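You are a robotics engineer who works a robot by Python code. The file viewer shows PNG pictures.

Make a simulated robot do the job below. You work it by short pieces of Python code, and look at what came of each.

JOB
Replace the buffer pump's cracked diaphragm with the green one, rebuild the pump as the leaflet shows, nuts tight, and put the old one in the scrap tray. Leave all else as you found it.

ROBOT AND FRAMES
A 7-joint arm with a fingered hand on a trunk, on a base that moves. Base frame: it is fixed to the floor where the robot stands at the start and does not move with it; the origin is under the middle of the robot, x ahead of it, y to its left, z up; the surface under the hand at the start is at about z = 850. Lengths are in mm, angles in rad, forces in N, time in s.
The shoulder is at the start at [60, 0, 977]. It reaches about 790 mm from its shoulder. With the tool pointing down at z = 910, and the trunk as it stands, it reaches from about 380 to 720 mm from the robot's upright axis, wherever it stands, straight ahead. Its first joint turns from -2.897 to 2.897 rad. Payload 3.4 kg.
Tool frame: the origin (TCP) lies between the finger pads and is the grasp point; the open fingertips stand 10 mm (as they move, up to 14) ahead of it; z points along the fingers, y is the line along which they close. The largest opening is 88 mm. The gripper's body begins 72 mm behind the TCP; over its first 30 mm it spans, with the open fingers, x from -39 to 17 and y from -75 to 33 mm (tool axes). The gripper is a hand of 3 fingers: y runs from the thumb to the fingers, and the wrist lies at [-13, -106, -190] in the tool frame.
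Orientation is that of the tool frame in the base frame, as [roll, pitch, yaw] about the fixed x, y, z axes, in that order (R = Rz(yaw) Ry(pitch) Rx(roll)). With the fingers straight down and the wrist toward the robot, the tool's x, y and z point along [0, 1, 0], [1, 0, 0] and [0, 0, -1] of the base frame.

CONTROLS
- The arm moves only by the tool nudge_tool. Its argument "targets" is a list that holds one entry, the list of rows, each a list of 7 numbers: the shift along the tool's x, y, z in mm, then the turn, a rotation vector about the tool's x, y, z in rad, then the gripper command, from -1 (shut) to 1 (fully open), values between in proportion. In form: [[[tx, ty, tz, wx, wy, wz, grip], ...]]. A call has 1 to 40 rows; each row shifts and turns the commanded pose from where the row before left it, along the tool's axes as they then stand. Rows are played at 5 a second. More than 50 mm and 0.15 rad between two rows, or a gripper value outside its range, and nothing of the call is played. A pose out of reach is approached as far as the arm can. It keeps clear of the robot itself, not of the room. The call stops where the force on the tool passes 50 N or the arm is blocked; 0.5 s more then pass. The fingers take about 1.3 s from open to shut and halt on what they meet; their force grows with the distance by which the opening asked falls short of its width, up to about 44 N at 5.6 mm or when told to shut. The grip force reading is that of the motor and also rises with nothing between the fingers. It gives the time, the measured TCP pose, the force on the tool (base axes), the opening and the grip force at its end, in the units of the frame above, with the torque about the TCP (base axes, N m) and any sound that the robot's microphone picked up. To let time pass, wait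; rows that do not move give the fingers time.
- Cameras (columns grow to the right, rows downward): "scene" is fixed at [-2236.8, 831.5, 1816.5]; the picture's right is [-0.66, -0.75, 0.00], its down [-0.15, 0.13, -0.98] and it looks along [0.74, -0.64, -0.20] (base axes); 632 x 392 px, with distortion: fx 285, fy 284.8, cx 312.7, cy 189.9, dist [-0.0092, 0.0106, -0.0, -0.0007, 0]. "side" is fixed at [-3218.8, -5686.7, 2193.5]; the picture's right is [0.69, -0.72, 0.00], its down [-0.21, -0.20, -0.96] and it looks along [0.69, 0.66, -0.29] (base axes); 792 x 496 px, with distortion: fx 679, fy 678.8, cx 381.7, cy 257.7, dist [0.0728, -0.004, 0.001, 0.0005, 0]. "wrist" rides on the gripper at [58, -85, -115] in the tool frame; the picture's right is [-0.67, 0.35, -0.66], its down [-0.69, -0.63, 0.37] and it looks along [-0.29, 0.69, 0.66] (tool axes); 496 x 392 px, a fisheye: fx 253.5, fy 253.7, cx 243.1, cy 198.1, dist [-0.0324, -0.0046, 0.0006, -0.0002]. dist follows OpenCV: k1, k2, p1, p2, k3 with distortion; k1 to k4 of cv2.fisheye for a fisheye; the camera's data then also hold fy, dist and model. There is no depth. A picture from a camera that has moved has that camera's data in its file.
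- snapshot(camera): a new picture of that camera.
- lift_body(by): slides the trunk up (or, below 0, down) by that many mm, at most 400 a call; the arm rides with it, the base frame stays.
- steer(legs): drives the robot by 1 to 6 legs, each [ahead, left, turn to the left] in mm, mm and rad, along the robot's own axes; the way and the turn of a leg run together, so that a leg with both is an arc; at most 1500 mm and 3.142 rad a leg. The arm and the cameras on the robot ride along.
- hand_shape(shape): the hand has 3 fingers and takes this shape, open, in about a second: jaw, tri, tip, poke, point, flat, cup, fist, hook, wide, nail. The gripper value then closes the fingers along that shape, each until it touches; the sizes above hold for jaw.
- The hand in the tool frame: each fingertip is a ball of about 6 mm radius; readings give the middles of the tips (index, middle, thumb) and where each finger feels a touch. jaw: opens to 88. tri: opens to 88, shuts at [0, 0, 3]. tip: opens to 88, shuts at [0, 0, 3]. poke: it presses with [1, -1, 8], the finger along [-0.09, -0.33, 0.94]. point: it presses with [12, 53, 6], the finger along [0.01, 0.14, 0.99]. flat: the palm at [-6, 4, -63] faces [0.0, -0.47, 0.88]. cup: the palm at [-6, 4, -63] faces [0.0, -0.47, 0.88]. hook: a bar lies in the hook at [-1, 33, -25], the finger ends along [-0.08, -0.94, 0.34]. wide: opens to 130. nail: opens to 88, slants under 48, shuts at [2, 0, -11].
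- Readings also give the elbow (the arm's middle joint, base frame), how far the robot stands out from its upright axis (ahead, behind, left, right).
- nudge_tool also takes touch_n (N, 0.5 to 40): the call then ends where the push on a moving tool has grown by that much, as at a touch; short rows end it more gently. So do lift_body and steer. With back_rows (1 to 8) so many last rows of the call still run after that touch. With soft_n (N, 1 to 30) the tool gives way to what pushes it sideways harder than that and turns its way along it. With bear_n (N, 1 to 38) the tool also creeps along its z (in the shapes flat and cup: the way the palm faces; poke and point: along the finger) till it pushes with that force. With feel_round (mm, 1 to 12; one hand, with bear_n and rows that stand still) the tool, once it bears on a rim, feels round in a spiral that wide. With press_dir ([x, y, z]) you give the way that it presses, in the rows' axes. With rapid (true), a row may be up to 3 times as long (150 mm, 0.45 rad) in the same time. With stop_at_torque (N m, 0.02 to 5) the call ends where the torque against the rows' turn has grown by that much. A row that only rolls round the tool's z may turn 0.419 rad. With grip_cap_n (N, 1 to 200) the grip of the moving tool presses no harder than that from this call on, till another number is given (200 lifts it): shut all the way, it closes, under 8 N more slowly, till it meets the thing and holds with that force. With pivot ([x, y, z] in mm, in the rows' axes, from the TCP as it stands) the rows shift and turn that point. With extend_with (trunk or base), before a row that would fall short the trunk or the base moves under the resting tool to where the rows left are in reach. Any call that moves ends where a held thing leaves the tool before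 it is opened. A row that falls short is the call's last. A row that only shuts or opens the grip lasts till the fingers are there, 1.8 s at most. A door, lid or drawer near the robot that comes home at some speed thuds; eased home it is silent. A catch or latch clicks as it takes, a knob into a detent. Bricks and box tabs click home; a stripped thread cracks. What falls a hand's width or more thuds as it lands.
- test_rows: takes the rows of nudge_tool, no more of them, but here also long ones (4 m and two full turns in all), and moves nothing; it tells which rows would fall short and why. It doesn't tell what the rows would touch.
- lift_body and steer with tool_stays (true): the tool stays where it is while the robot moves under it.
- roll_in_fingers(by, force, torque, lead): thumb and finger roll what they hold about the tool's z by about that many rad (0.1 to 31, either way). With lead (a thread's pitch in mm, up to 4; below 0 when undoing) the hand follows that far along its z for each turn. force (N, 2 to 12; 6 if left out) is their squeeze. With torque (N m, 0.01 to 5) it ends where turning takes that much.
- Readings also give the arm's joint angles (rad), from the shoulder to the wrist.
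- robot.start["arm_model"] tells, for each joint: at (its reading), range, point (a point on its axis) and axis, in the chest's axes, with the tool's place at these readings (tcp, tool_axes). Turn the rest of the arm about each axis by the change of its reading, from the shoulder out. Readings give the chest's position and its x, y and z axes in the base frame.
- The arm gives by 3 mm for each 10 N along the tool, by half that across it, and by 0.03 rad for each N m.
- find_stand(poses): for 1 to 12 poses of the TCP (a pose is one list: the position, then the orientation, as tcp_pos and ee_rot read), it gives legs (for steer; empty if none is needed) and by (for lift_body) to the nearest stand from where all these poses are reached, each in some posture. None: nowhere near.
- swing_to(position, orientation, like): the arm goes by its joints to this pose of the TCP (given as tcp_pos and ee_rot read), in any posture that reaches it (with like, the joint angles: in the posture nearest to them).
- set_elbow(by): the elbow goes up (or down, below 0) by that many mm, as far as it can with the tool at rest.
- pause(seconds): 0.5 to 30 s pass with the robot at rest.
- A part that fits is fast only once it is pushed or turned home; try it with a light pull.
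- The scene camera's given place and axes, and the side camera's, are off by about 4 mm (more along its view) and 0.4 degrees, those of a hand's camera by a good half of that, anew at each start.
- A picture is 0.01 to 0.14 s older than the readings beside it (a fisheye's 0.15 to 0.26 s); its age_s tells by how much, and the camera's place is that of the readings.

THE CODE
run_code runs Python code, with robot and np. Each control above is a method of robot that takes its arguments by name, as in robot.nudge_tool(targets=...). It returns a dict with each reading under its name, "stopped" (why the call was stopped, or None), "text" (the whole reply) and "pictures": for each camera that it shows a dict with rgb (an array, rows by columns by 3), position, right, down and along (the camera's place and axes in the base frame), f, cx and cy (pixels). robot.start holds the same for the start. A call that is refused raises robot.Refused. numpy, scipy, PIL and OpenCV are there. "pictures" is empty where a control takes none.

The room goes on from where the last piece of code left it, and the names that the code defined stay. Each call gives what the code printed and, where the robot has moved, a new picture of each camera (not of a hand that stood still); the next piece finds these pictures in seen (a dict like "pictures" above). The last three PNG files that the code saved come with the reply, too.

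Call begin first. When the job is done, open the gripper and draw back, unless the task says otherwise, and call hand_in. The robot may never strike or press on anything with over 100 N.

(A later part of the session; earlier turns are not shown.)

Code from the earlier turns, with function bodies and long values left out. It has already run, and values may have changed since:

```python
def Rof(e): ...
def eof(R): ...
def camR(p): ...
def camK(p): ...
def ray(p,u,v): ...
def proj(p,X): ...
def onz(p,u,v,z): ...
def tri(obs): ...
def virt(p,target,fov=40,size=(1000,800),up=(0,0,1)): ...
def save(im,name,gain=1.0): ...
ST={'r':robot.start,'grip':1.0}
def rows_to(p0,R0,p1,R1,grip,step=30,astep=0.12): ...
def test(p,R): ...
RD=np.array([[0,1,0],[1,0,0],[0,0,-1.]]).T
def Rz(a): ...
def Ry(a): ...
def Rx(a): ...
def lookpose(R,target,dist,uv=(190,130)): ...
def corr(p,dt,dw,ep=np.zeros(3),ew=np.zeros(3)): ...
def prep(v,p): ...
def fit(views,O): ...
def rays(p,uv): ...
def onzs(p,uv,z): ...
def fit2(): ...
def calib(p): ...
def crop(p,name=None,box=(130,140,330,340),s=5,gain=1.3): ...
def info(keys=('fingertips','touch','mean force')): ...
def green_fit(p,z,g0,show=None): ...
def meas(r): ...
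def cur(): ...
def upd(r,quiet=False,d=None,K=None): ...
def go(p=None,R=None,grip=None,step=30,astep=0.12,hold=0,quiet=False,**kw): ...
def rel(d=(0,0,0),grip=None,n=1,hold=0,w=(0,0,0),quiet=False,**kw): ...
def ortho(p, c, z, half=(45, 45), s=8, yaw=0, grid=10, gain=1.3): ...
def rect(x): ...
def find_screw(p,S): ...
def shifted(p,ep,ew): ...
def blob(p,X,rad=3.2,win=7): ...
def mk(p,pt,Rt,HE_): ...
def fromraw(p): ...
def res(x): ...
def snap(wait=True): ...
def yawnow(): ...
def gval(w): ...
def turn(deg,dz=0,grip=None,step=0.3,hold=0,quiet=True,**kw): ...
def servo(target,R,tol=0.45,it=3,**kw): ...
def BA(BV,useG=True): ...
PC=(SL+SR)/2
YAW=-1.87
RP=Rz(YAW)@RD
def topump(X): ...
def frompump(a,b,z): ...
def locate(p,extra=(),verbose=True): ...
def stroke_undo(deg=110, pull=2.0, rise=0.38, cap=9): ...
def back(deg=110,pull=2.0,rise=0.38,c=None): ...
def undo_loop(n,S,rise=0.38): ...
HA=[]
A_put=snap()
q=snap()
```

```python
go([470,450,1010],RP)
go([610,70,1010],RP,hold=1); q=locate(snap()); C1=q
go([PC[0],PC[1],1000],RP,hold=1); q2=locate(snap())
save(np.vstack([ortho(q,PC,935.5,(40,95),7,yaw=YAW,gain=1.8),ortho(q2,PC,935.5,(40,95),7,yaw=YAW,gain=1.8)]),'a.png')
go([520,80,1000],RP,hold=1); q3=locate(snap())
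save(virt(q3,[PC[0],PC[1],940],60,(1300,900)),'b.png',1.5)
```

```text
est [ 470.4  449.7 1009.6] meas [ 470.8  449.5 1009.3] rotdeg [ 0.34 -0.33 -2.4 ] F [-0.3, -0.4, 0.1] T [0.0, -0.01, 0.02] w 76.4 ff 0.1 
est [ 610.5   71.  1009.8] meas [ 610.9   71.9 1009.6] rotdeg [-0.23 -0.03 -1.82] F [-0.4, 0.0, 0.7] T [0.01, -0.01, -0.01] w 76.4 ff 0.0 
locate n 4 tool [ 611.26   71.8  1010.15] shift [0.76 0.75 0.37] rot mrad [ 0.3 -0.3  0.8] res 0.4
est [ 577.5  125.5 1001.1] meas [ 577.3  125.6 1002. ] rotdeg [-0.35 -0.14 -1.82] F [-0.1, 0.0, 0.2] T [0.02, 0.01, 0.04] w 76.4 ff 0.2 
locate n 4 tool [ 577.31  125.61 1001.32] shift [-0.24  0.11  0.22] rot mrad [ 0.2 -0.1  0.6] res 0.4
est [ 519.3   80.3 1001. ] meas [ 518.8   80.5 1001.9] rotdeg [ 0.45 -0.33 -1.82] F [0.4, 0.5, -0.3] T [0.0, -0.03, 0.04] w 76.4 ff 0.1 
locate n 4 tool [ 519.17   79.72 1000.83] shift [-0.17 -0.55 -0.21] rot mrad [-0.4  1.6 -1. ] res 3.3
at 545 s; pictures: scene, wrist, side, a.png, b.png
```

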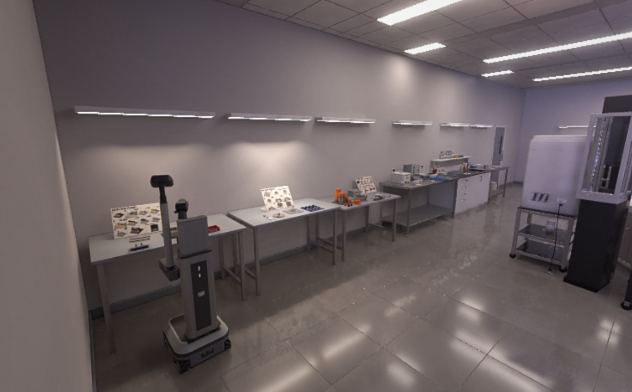

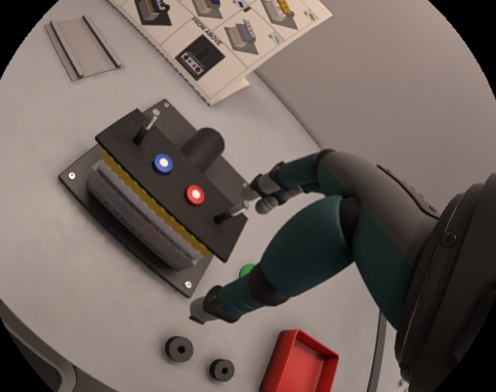

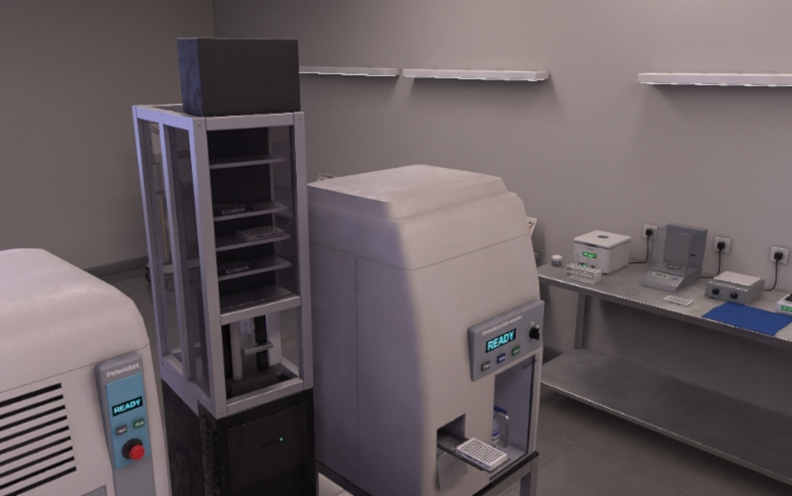

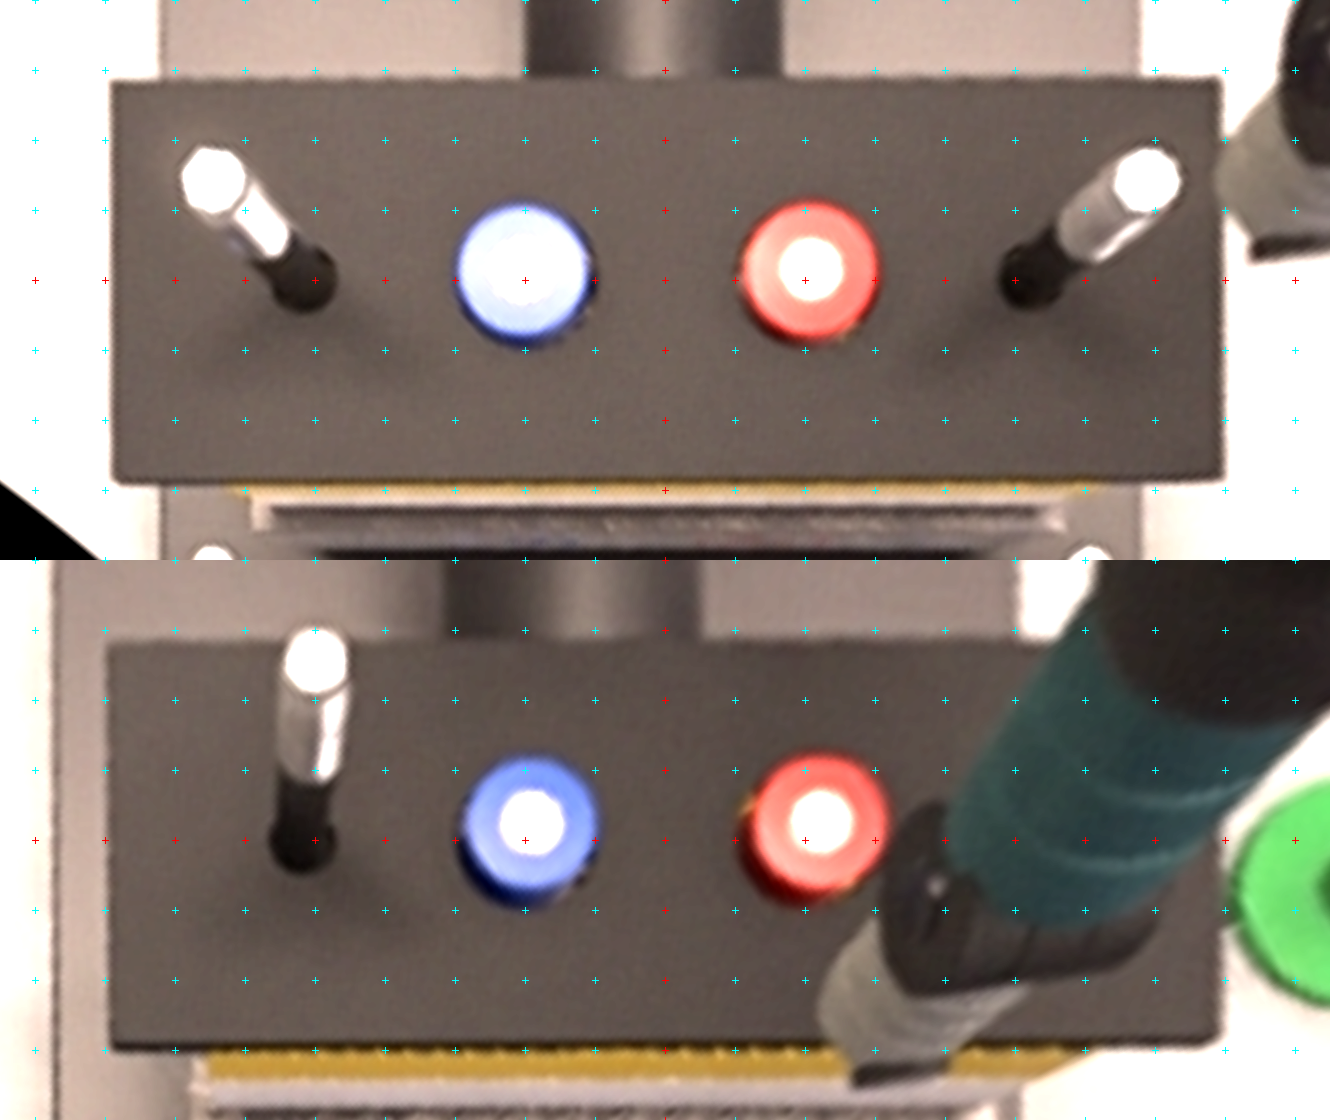

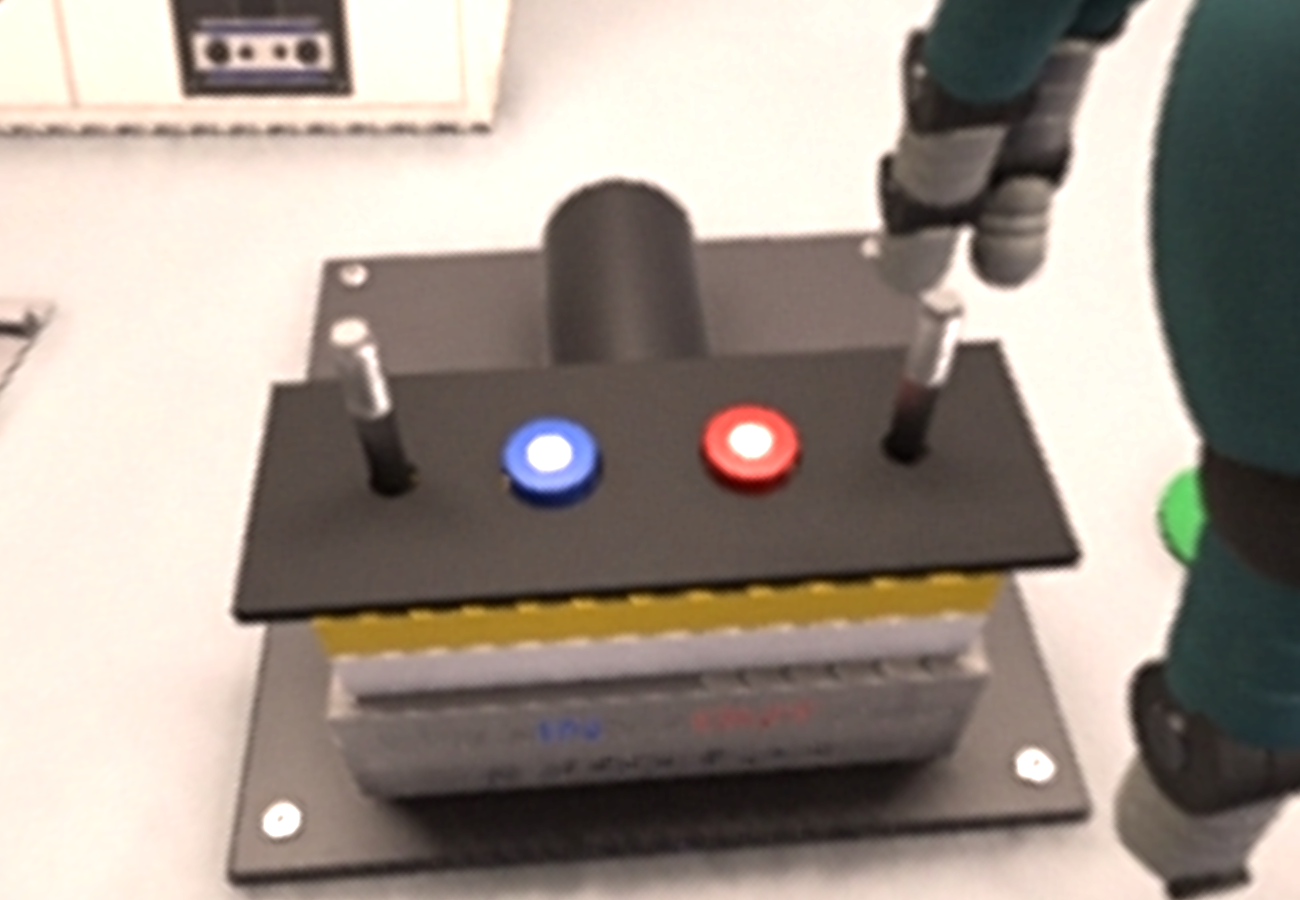

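```python
go([PC[0],PC[1],1000],RP)
go([PC[0],PC[1],950],RP,step=10)
go([PC[0],PC[1],927.8],RP,step=5,hold=1,touch_n=3); info()
q=servo([PC[0],PC[1],927.8],RP,tol=0.5); HB0=q
rel(grip=-1,hold=3,grip_cap_n=10); info()
HB=[locate(snap())]
for i in range(2):
    r=rel([0,0,5],n=3,hold=2,touch_n=8); 
    if r['stopped']: break
q=locate(snap()); HB.append(q); info()
save(np.vstack([virt(q,q['ptool']+[0,10,0],75,(1200,750))['rgb'] for q in HB]),'a.png',1.4)
```

```text
est [576.9 124.8 999.2] meas [576.2 124.4 998.6] rotdeg [ 0.01  0.32 -1.82] F [0.1, 0.2, 0.1] T [0.0, -0.01, 0.0] w 76.4 ff 0.0 
est [578.6 125.6 950. ] meas [579.2 125.8 950. ] rotdeg [ 0.12  0.32 -1.82] F [0.0, 0.3, 0.3] T [-0.01, -0.03, 0.01] w 76.4 ff 0.0 
est [577.9 125.2 928. ] meas [577.9 124.6 928.4] rotdeg [-0.29 -0.2  -1.76] F [-0.7, -0.3, 0.4] T [0.0, 0.03, 0.04] w 76.4 ff 0.0 
    fingertips: [[8.5, 44.4, 3.5], [-7.2, 43.9, 2.6], [-0.3, -45.4, 1.5]]
locate n 4 tool [578.13 124.83 927.49] shift [ 0.26 -0.32 -0.49] rot mrad [ 0.3 -1.  -0.6] res 0.6
locate n 4 tool [578.11 124.87 927.56] shift [ 0.46 -0.51 -0.8 ] rot mrad [-0.2 -0.7  0.5] res 0.8
locate n 4 tool [577.86 125.18 928.33] shift [ 0.34 -0.48 -0.15] rot mrad [-0.4 -0.7  0.3] res 0.9
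locate n 4 tool [578.17 126.23 928.02] shift [ 0.75  0.18 -0.3 ] rot mrad [ 0.3 -0.8 -1.4] res 2.0
est [577.4 126.2 928.6] meas [577.3 126.6 929.4] rotdeg [-0.29 -0.32 -1.76] F [0.09, 0.43, 0.26] T [0.0, -0.03, 0.0] w 46.5 ff 10.3 
    mean force: [0.09, 0.43, 0.26]
    fingertips: [[7.8, 29.9, 2.2], [-7.0, 29.7, 3.0], [1.2, -29.2, 2.3]]
    touch: [[7.1, 30.3, 2.9], [-7.1, 28.4, 6.6], [2.0, -27.9, 1.5]]
locate n 4 tool [578.23 126.29 928.09] shift [ 0.84  0.08 -0.56] rot mrad [ 0.1 -1.2 -0.9] res 0.8
est [577.2 126.2 933.3] meas [576.9 126.  932.4] rotdeg [-0.29 -0.2  -1.88] F [0.88, 2.11, -2.27] T [-0.02, 0.03, -0.01] w 46.3 ff 10.0 
est [577.3 126.2 938.2] meas [577.4 126.2 938.1] rotdeg [-0.29 -0.2  -1.88] F [-0.09, 1.48, -2.45] T [0.01, 0.0, 0.01] w 46.4 ff 9.8 
locate n 4 tool [578.26 125.72 936.57] shift [ 0.98 -0.44 -1.65] rot mrad [ 0.3 -0.8  0.9] res 0.8
    mean force: [-0.09, 1.48, -2.45]
    fingertips: [[6.8, 30.4, 3.3], [-7.0, 29.7, 3.0], [1.2, -29.2, 2.3]]
    touch: [[6.8, 29.5, 3.4], [-5.6, 28.6, 4.7], [1.3, -28.6, 2.4]]
at 559 s; pictures: scene, wrist, side, a.png
```

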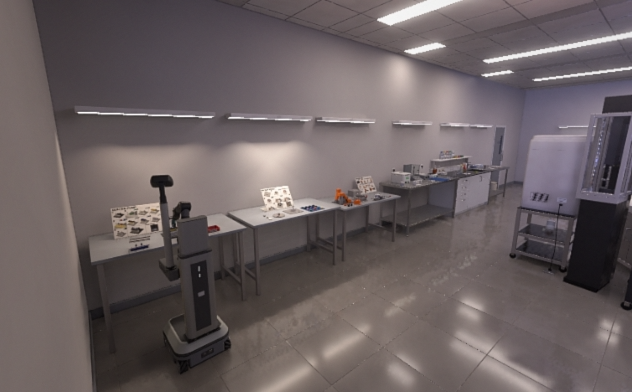

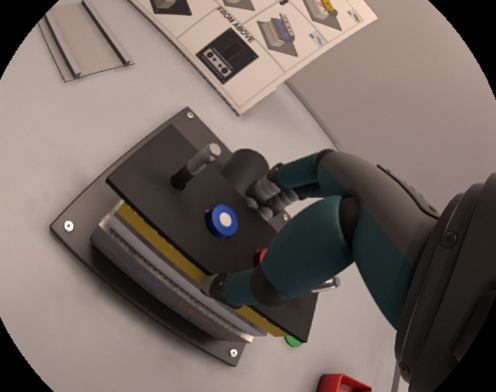

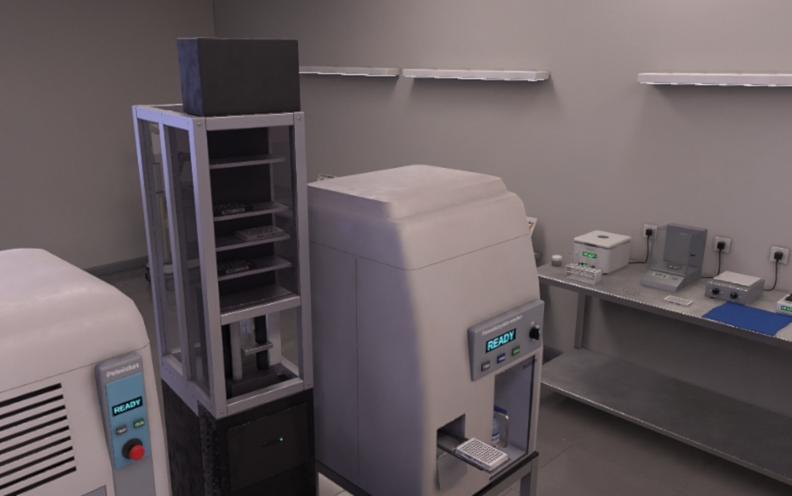

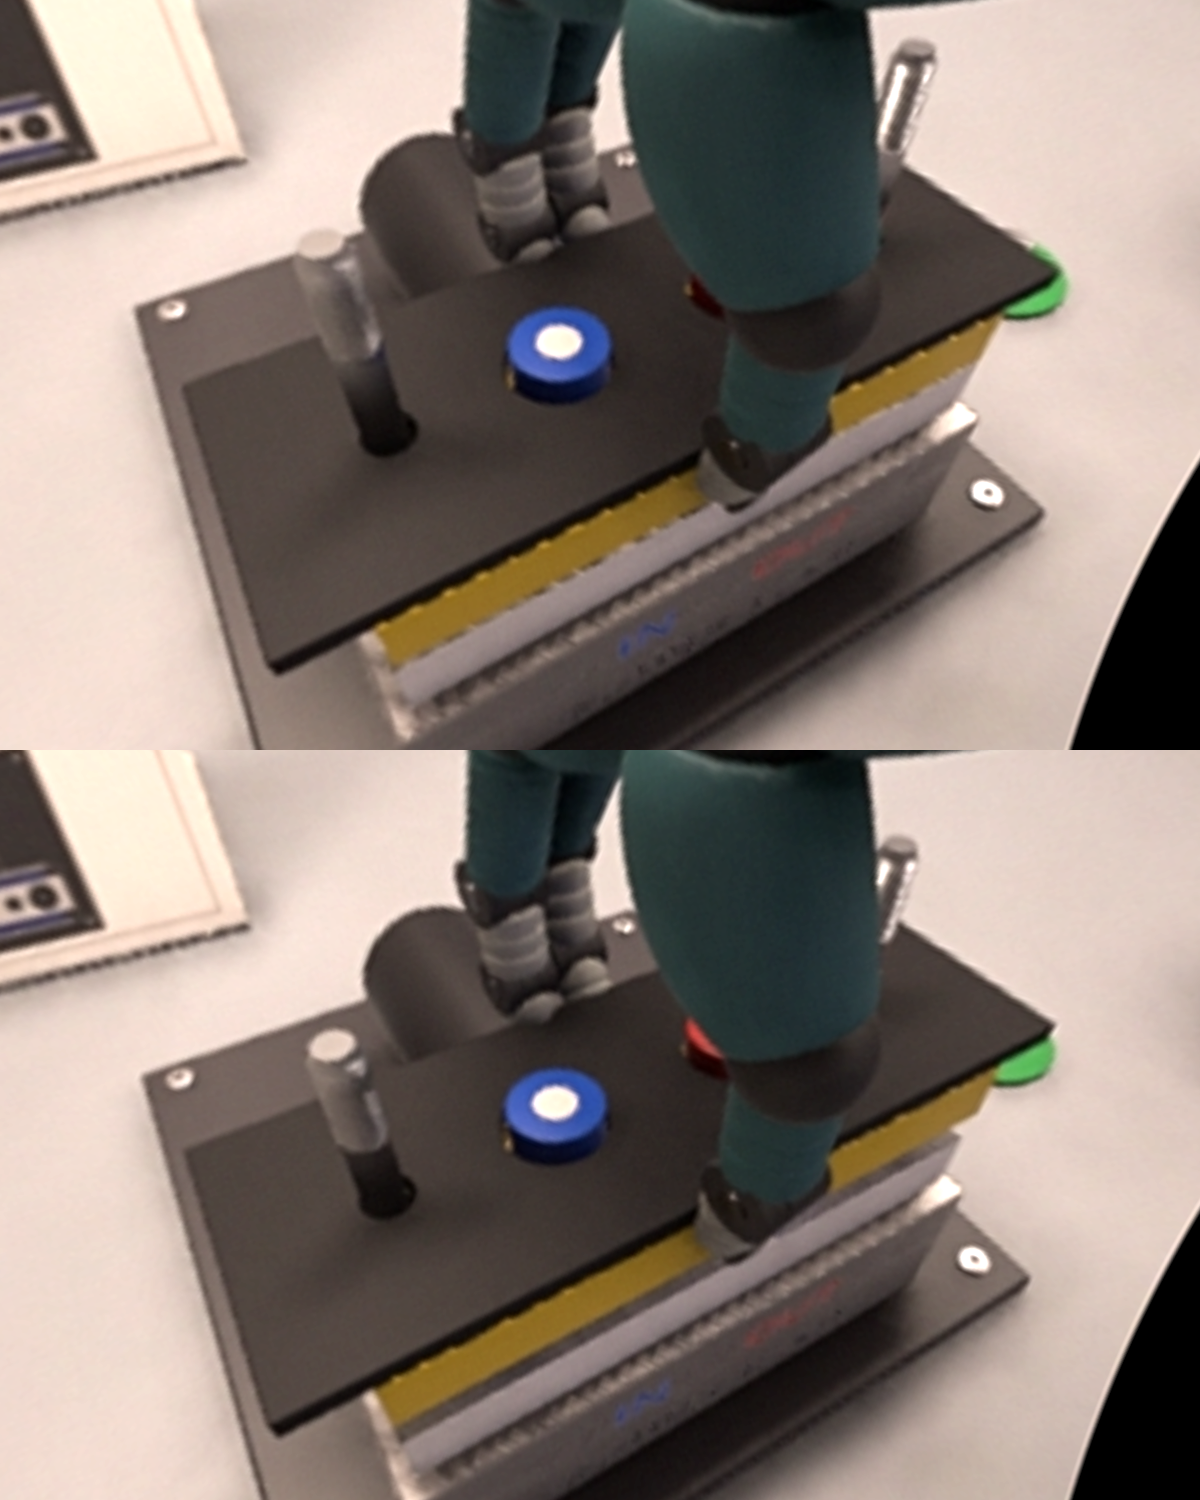

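```python
def slide(dz,steps,touch=6,store=None,k=0.3,**kw):
    F=np.array(ST['r'].get('mean force',[0,0,0]))
    for i in range(steps):
        c=np.where(np.abs(F[:2])>0.7,np.clip(k*F[:2],-0.6,0.6),0)
        r=rel([c[0],c[1],dz],n=max(2,int(abs(dz)/2)),hold=3,touch_n=touch,**kw)
        if r['stopped']: return False
        F=np.array(r['mean force'])
        if store is not None: store.append(locate(snap(False),verbose=False))
    return True
ok=slide(7,8,store=HB,grip_cap_n=12)
if ok: ok=slide(15,1,store=HB)
info()
save(np.vstack([virt(q,q['ptool']+[0,10,-10],75,(1200,750))['rgb'] for q in (HB[-4],HB[-1])]),'a.png',1.4)
```

```text
est [577.3 126.2 944.6] meas [577.4 125.1 943.3] rotdeg [-0.29 -0.2  -1.88] F [0.1, 0.22, -2.15] T [0.01, 0.0, 0.03] w 46.0 ff 11.6 
est [577.5 126.3 951.2] meas [578.  126.6 950. ] rotdeg [-0.29 -0.2  -1.76] F [0.3, 0.72, -1.81] T [-0.04, -0.05, 0.02] w 46.0 ff 11.7 
est [577.2 126.5 958.1] meas [576.5 126.5 957.9] rotdeg [-0.29 -0.2  -1.88] F [0.2, -0.38, -1.77] T [0.02, 0.0, 0.0] w 45.5 ff 12.0 
est [577.3 126.3 965.2] meas [577.5 125.9 965.6] rotdeg [-0.29 -0.2  -1.88] F [0.24, 0.16, -1.85] T [0.05, 0.01, -0.02] w 45.5 ff 12.0 
est [577.3 126.2 972.5] meas [577.3 125.9 973.2] rotdeg [-0.18 -0.2  -1.76] F [0.63, -0.5, -1.88] T [0.02, 0.0, -0.01] w 45.9 ff 12.1 
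est [577.5 126.  979.4] meas [577.9 125.6 979.1] rotdeg [-0.29 -0.2  -1.88] F [-0.01, 0.08, -1.97] T [0.02, 0.02, 0.0] w 45.4 ff 11.7 
est [577.7 126.  986.5] meas [578.2 125.9 986.9] rotdeg [-0.29 -0.2  -1.76] F [0.14, -0.18, -2.07] T [0.0, -0.03, 0.04] w 45.4 ff 12.3 
est [577.7 126.3 993.5] meas [577.6 127.1 993.5] rotdeg [-0.29 -0.2  -1.88] F [0.04, 0.1, -1.74] T [0.01, -0.02, -0.01] w 45.4 ff 11.6 
est [ 578.2  126.1 1008.4] meas [ 579.3  125.7 1008.2] rotdeg [-0.29 -0.2  -1.88] F [0.1, 0.16, -1.82] T [0.01, -0.01, -0.01] w 45.3 ff 11.7 
    mean force: [0.1, 0.16, -1.82]
    fingertips: [[7.4, 28.6, 3.1], [-7.0, 29.7, 3.0], [-0.1, -28.8, 2.1]]
    touch: [[7.6, 28.6, 2.6], [-6.3, 29.5, 5.8], [-0.1, -28.7, 1.4]]
at 573 s; pictures: scene, wrist, side, a.png
```

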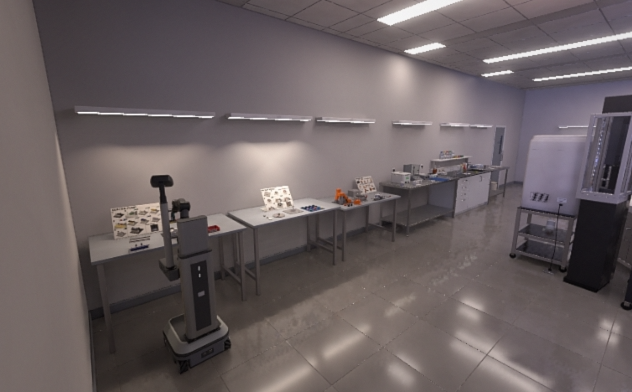

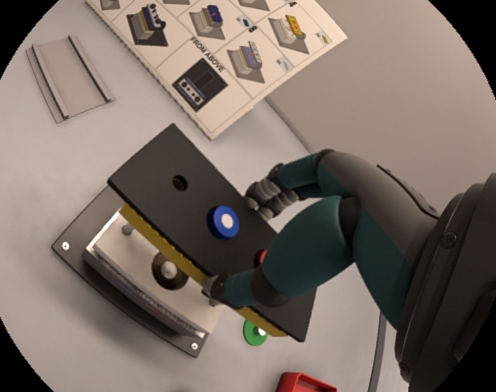

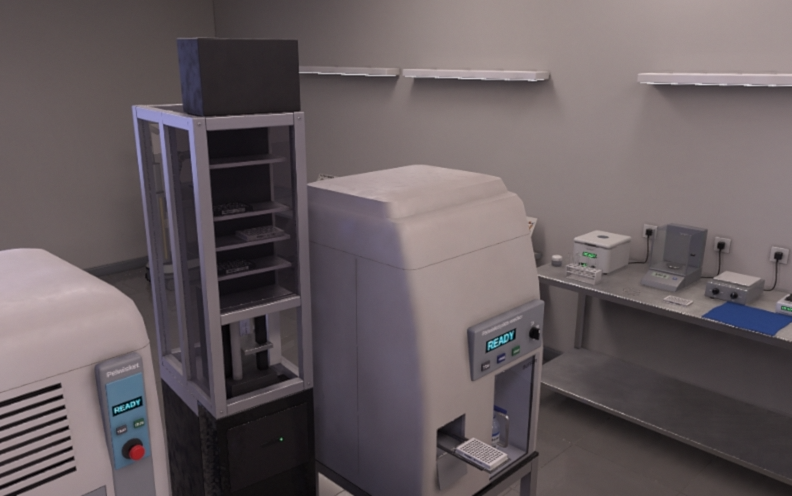

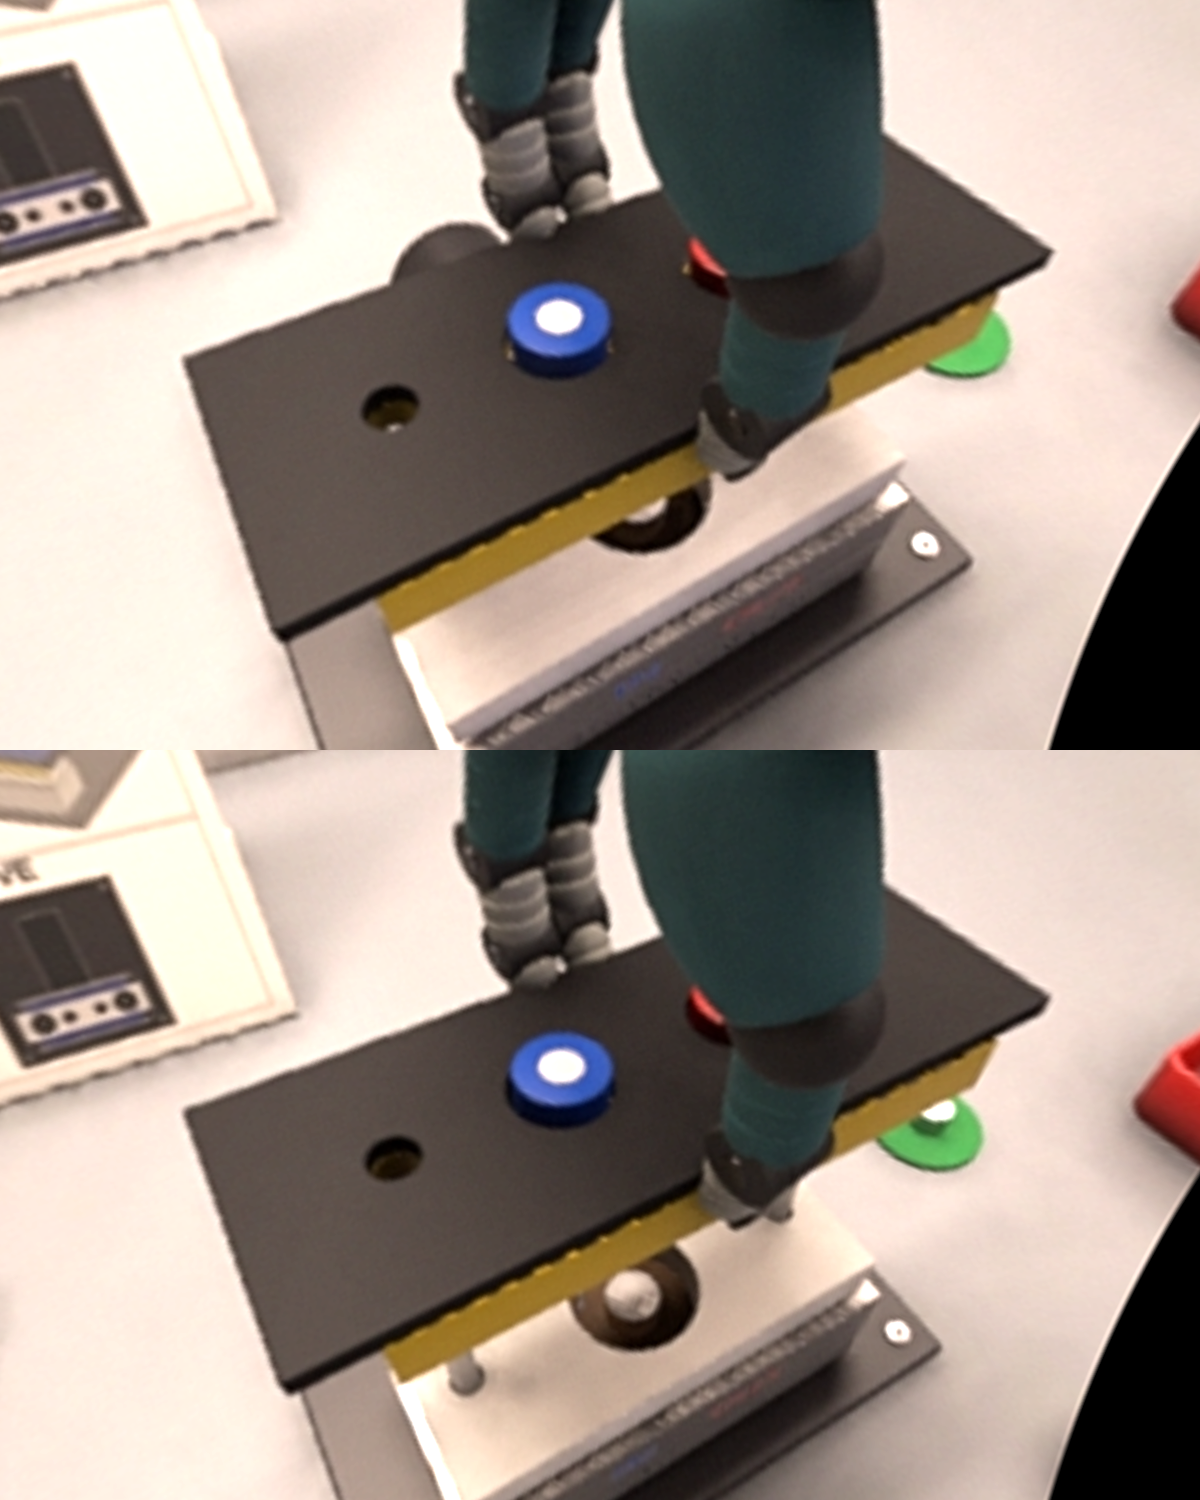

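```python
def putdown(x,y,zhi,zlo,store=None):
    go([x,y,zhi],RP,step=12)
    go([x,y,zlo+12],RP,step=12,hold=2)
    F0=ST['r']['mean force'][2]
    r=go([x,y,zlo-4],RP,step=1.2,touch_n=3)
    r=rel(hold=3)
    for i in range(4):
        if r['mean force'][2]>-0.3: break
        r=rel([0,0,-0.8],hold=3)
    info(); q0=snap()
    rel(grip=gval(76),hold=1)
    q1=snap()
    rel([0,0,50],n=5,hold=1)
    return q0,q1,snap()
rel([0,0,12],n=2,quiet=True)
B_put,B_rel,q=putdown(575,365,1020,861.7)
save(np.vstack([ortho(q_,[575,365],869,(45,95),7,yaw=YAW,gain=1.5) for q_ in (B_put,q)]),'a.png')
```

```text
est [ 575.8  364.4 1020.4] meas [ 576.4  364.  1020.8] rotdeg [ 0.06 -0.09 -2.05] F [-0.2, -1.3, -1.8] T [-0.02, 0.02, 0.02] w 45.8 ff 11.7 
est [575.4 365.  873.2] meas [575.7 365.  872.8] rotdeg [ 0.12  0.09 -1.82] F [-0.04, -0.03, -1.89] T [0.04, 0.04, -0.03] w 45.8 ff 11.4 
est [576.3 364.3 864.7] meas [576.3 364.3 864.7] rotdeg [ 0.11 -0.04 -1.82] F [0.1, 0.6, -1.5] T [-0.01, -0.02, -0.01] w 45.4 ff 11.9 STOP stopped in row 10: the force on the tool changed by as much as was asked; the commanded po
est [575.6 364.8 864.7] meas [574.  366.1 864.6] rotdeg [ 0.11 -0.04 -1.82] F [-0.1, -0.56, -1.28] T [-0.01, -0.02, 0.0] w 45.4 ff 12.1 
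est [575.1 365.1 864. ] meas [574.  365.6 864.4] rotdeg [ 0.11 -0.27 -1.94] F [-0.03, 0.41, 0.17] T [-0.01, -0.06, 0.0] w 45.4 ff 11.5 
    mean force: [-0.03, 0.41, 0.17]
    fingertips: [[7.4, 28.6, 3.1], [-7.0, 29.7, 3.0], [1.7, -30.1, 3.2]]
    touch: [[7.6, 29.4, 2.5], [-4.9, 29.9, 7.3], [1.0, -29.3, 1.6]]
est [575.2 364.9 863.9] meas [575.5 364.5 863.6] rotdeg [ 0.12  0.03 -1.88] F [0.09, -0.04, 0.17] T [0.01, -0.01, 0.01] w 75.4 ff 0.1 
est [575.7 365.  914.2] meas [576.  365.  914.5] rotdeg [ 0.12  0.03 -1.88] F [-1.0, -0.4, 0.3] T [-0.02, 0.01, 0.0] w 75.4 ff 0.1
at 591 s; pictures: scene, wrist, side, a.png
```

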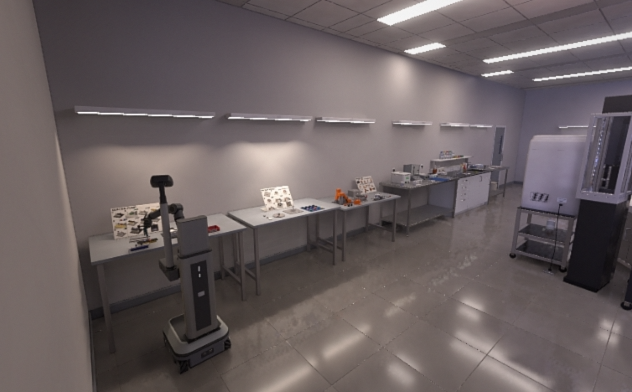

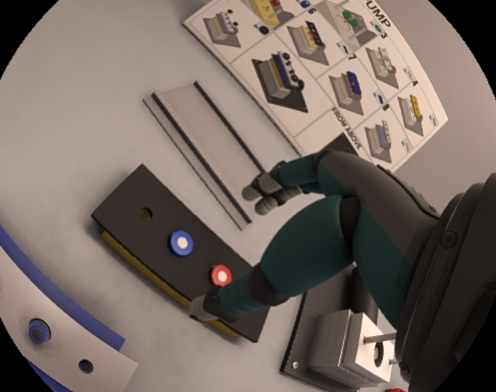

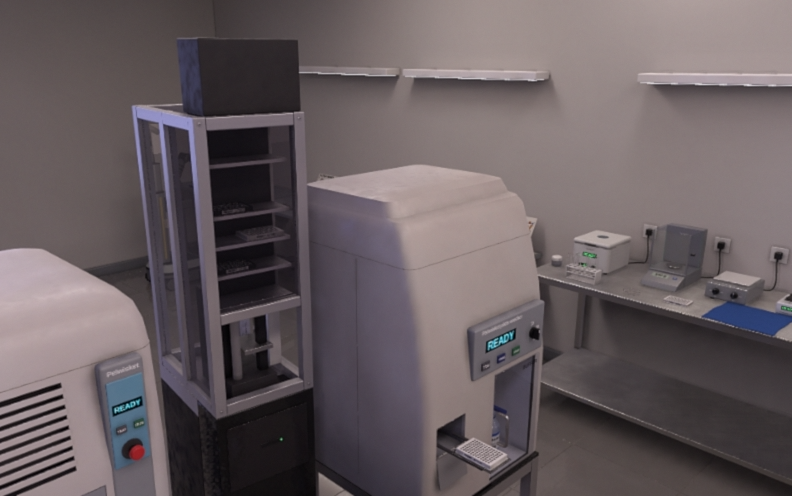

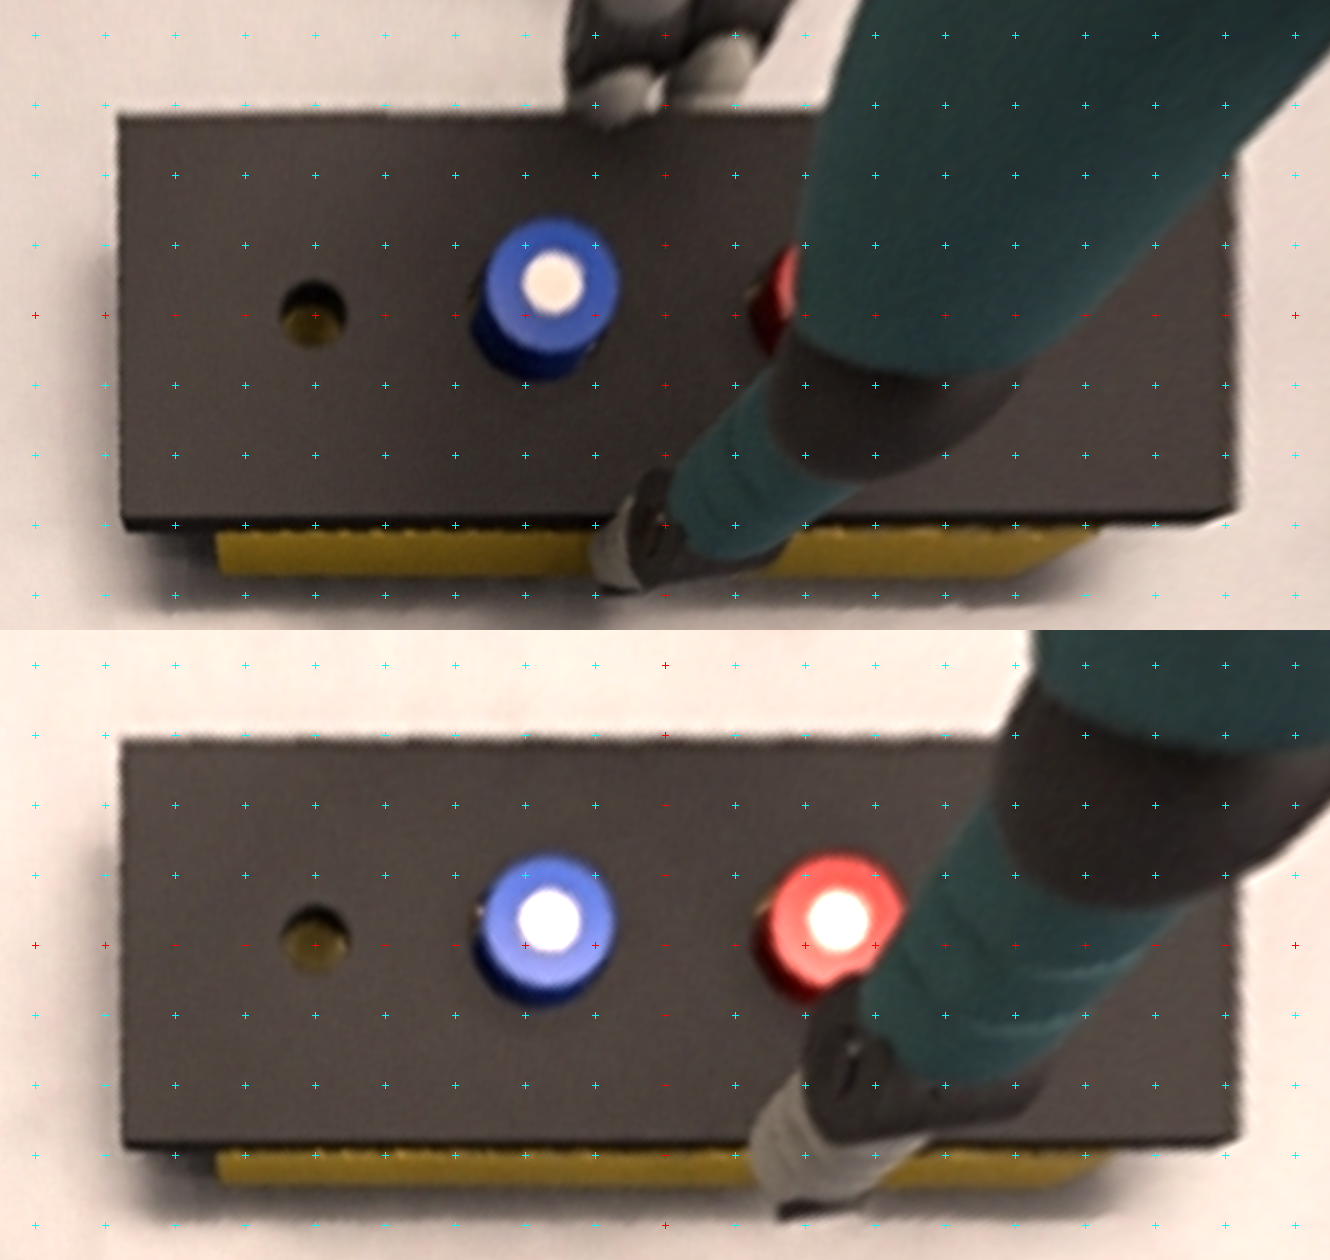

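```python
go([575,365,1010],RP)
go([660,250,1000],Rz(-40)@RD,hold=1); M1=locate(snap())
go([640,260,940],Rz(-50)@RD,hold=1); M2=locate(snap())
MV=[virt(q,frompump(30,0,905),50,(1200,750)) for q in (M1,M2)]
save(np.vstack([v['rgb'] for v in MV]),'a.png',1.4)
```

```text
est [ 574.1  365.3 1009.5] meas [ 573.4  365.5 1009.1] rotdeg [ 0.11 -0.04 -1.88] F [0.7, -0.8, 0.2] T [-0.04, -0.02, 0.03] w 75.8 ff 0.1 
est [ 659.9  250.3 1000.3] meas [ 659.8  250.5 1000.6] rotdeg [ -0.57  -0.2  -40.09] F [0.1, -0.8, -0.4] T [0.02, 0.03, 0.0] w 75.8 ff 0.0 
locate n 3 tool [660.57 251.23 999.86] shift [ 0.68  0.96 -0.47] rot mrad [0.6 0.3 0.6] res 0.7
est [639.8 260.6 939.6] meas [639.7 261.1 939.3] rotdeg [  0.15   0.04 -49.72] F [0.3, 0.1, 0.2] T [-0.03, 0.04, -0.01] w 75.8 ff 0.1 
locate n 2 tool [640.21 261.   939.11] shift [ 0.37  0.4  -0.5 ] rot mrad [ 0.1 -0.1  0.1] res 0.1
at 596 s; pictures: scene, wrist, side, a.png
```

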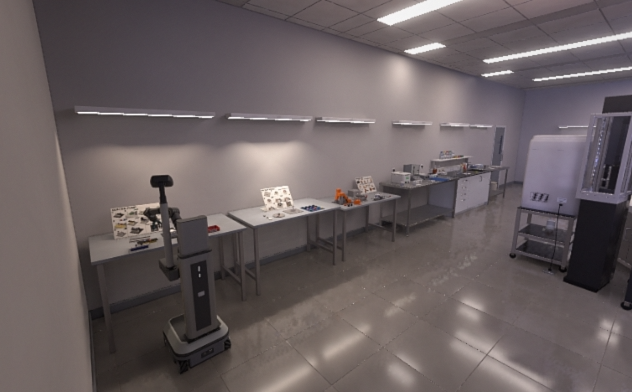

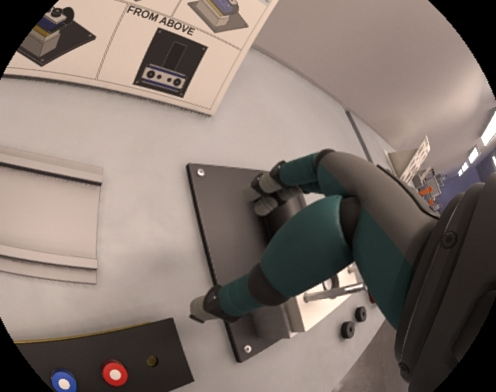

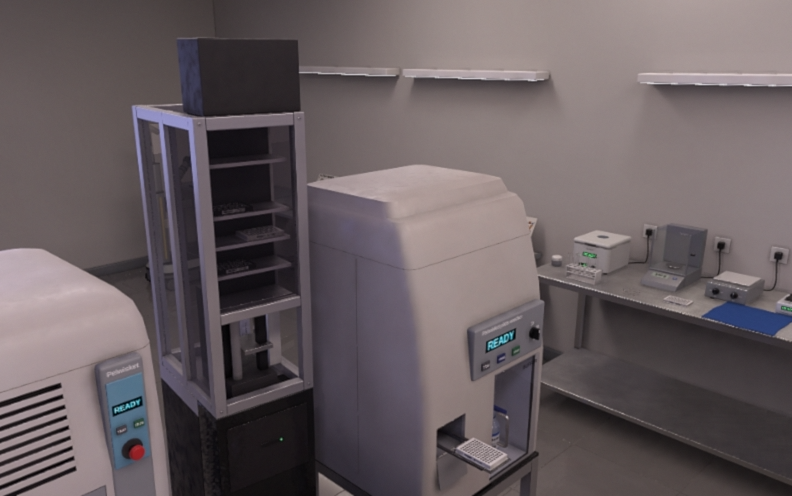

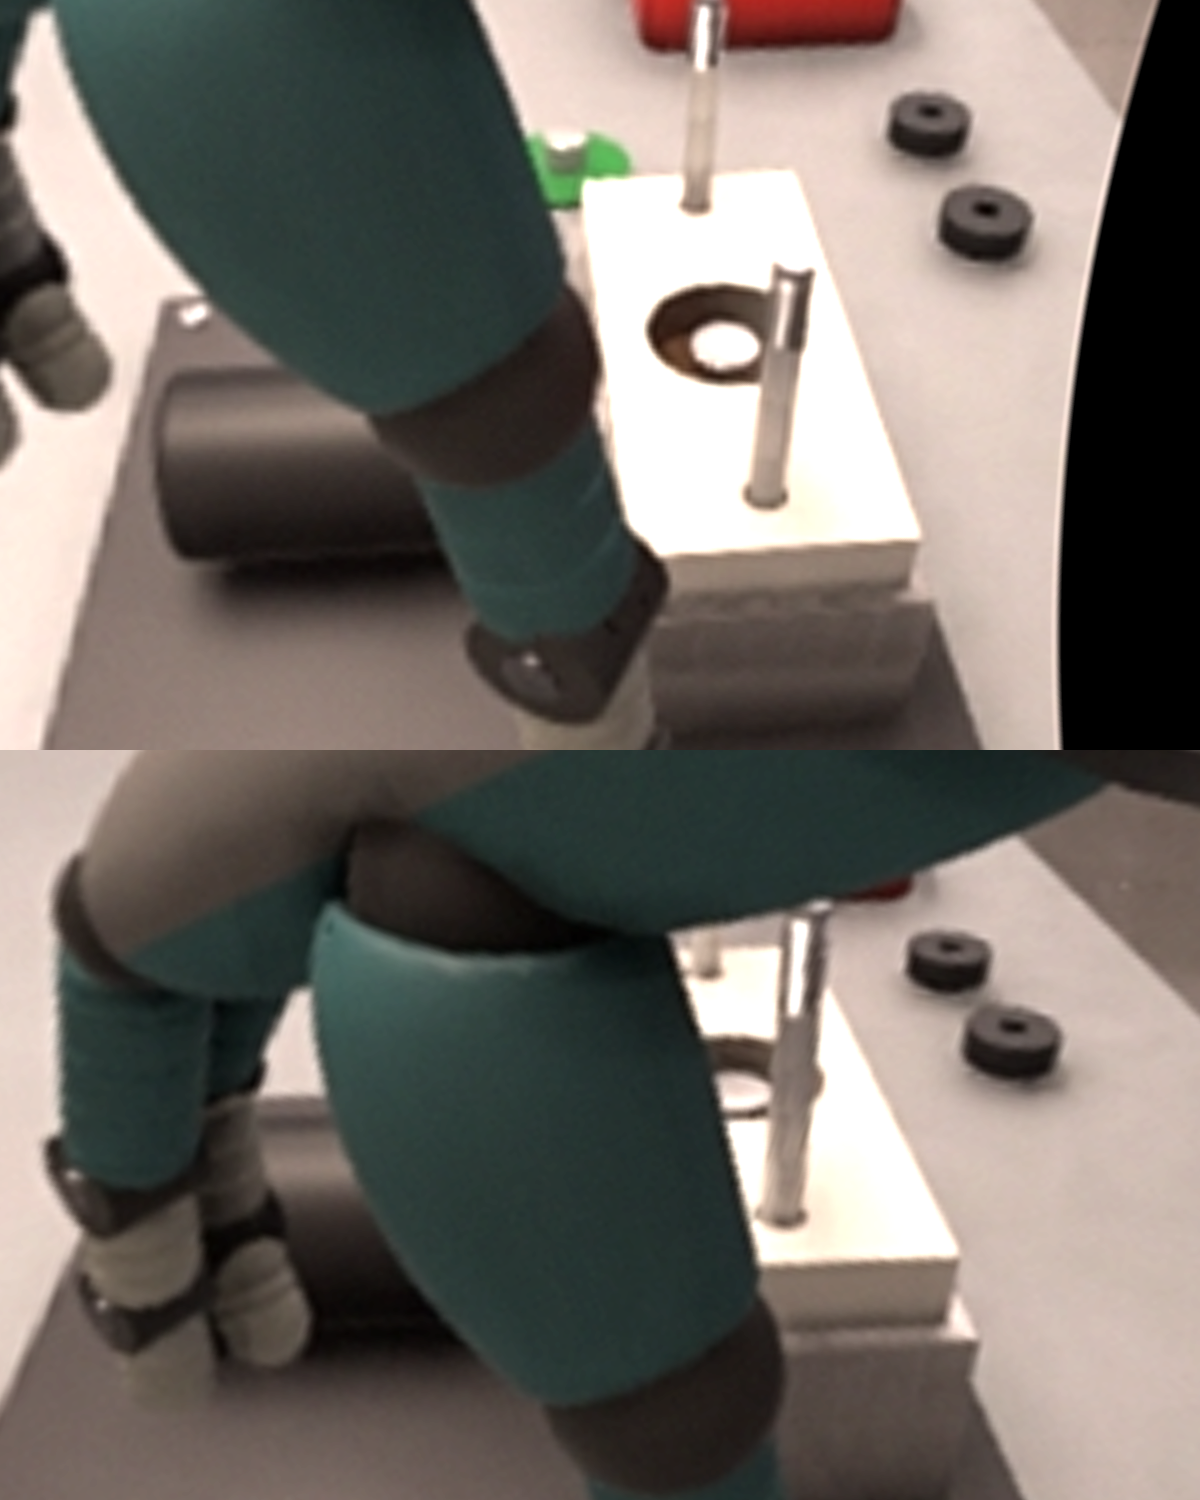

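```python
go([640,260,1010],Rz(-40)@RD)
go([680,90,1005],Rz(-20)@RD,hold=1); M3=locate(snap())
go([650,10,990],Rz(35)@RD,hold=1); M4=locate(snap())
MV=[virt(q,frompump(30,0,905),55,(1200,750)) for q in (M3,M4)]
save(np.vstack([v['rgb'] for v in MV]),'a.png',1.3)
```

```text
est [ 640.1  259.4 1010.6] meas [ 640.2  258.9 1011. ] rotdeg [  0.24   0.14 -40.27] F [-0.4, -0.1, -0.5] T [-0.02, -0.01, 0.01] w 75.8 ff 0.0 
est [ 680.1   90.6 1005.2] meas [ 680.2   91.1 1005.3] rotdeg [ -0.13  -0.07 -19.98] F [0.5, -0.8, -0.1] T [0.0, -0.04, 0.06] w 75.8 ff 0.0 
locate n 2 tool [ 681.23   90.86 1005.34] shift [1.12 0.26 0.18] rot mrad [ 0.1 -0.4  0. ] res 0.2
est [649.8   9.8 989.7] meas [649.6   9.7 989.5] rotdeg [ 0.36  0.02 35.19] F [-0.4, 0.1, -0.9] T [-0.01, 0.01, 0.04] w 75.8 ff 0.1 
locate n 4 tool [650.31  10.11 988.98] shift [ 0.53  0.28 -0.75] rot mrad [-0.2  0.3 -2. ] res 0.9
at 603 s; pictures: scene, wrist, side, a.png
```

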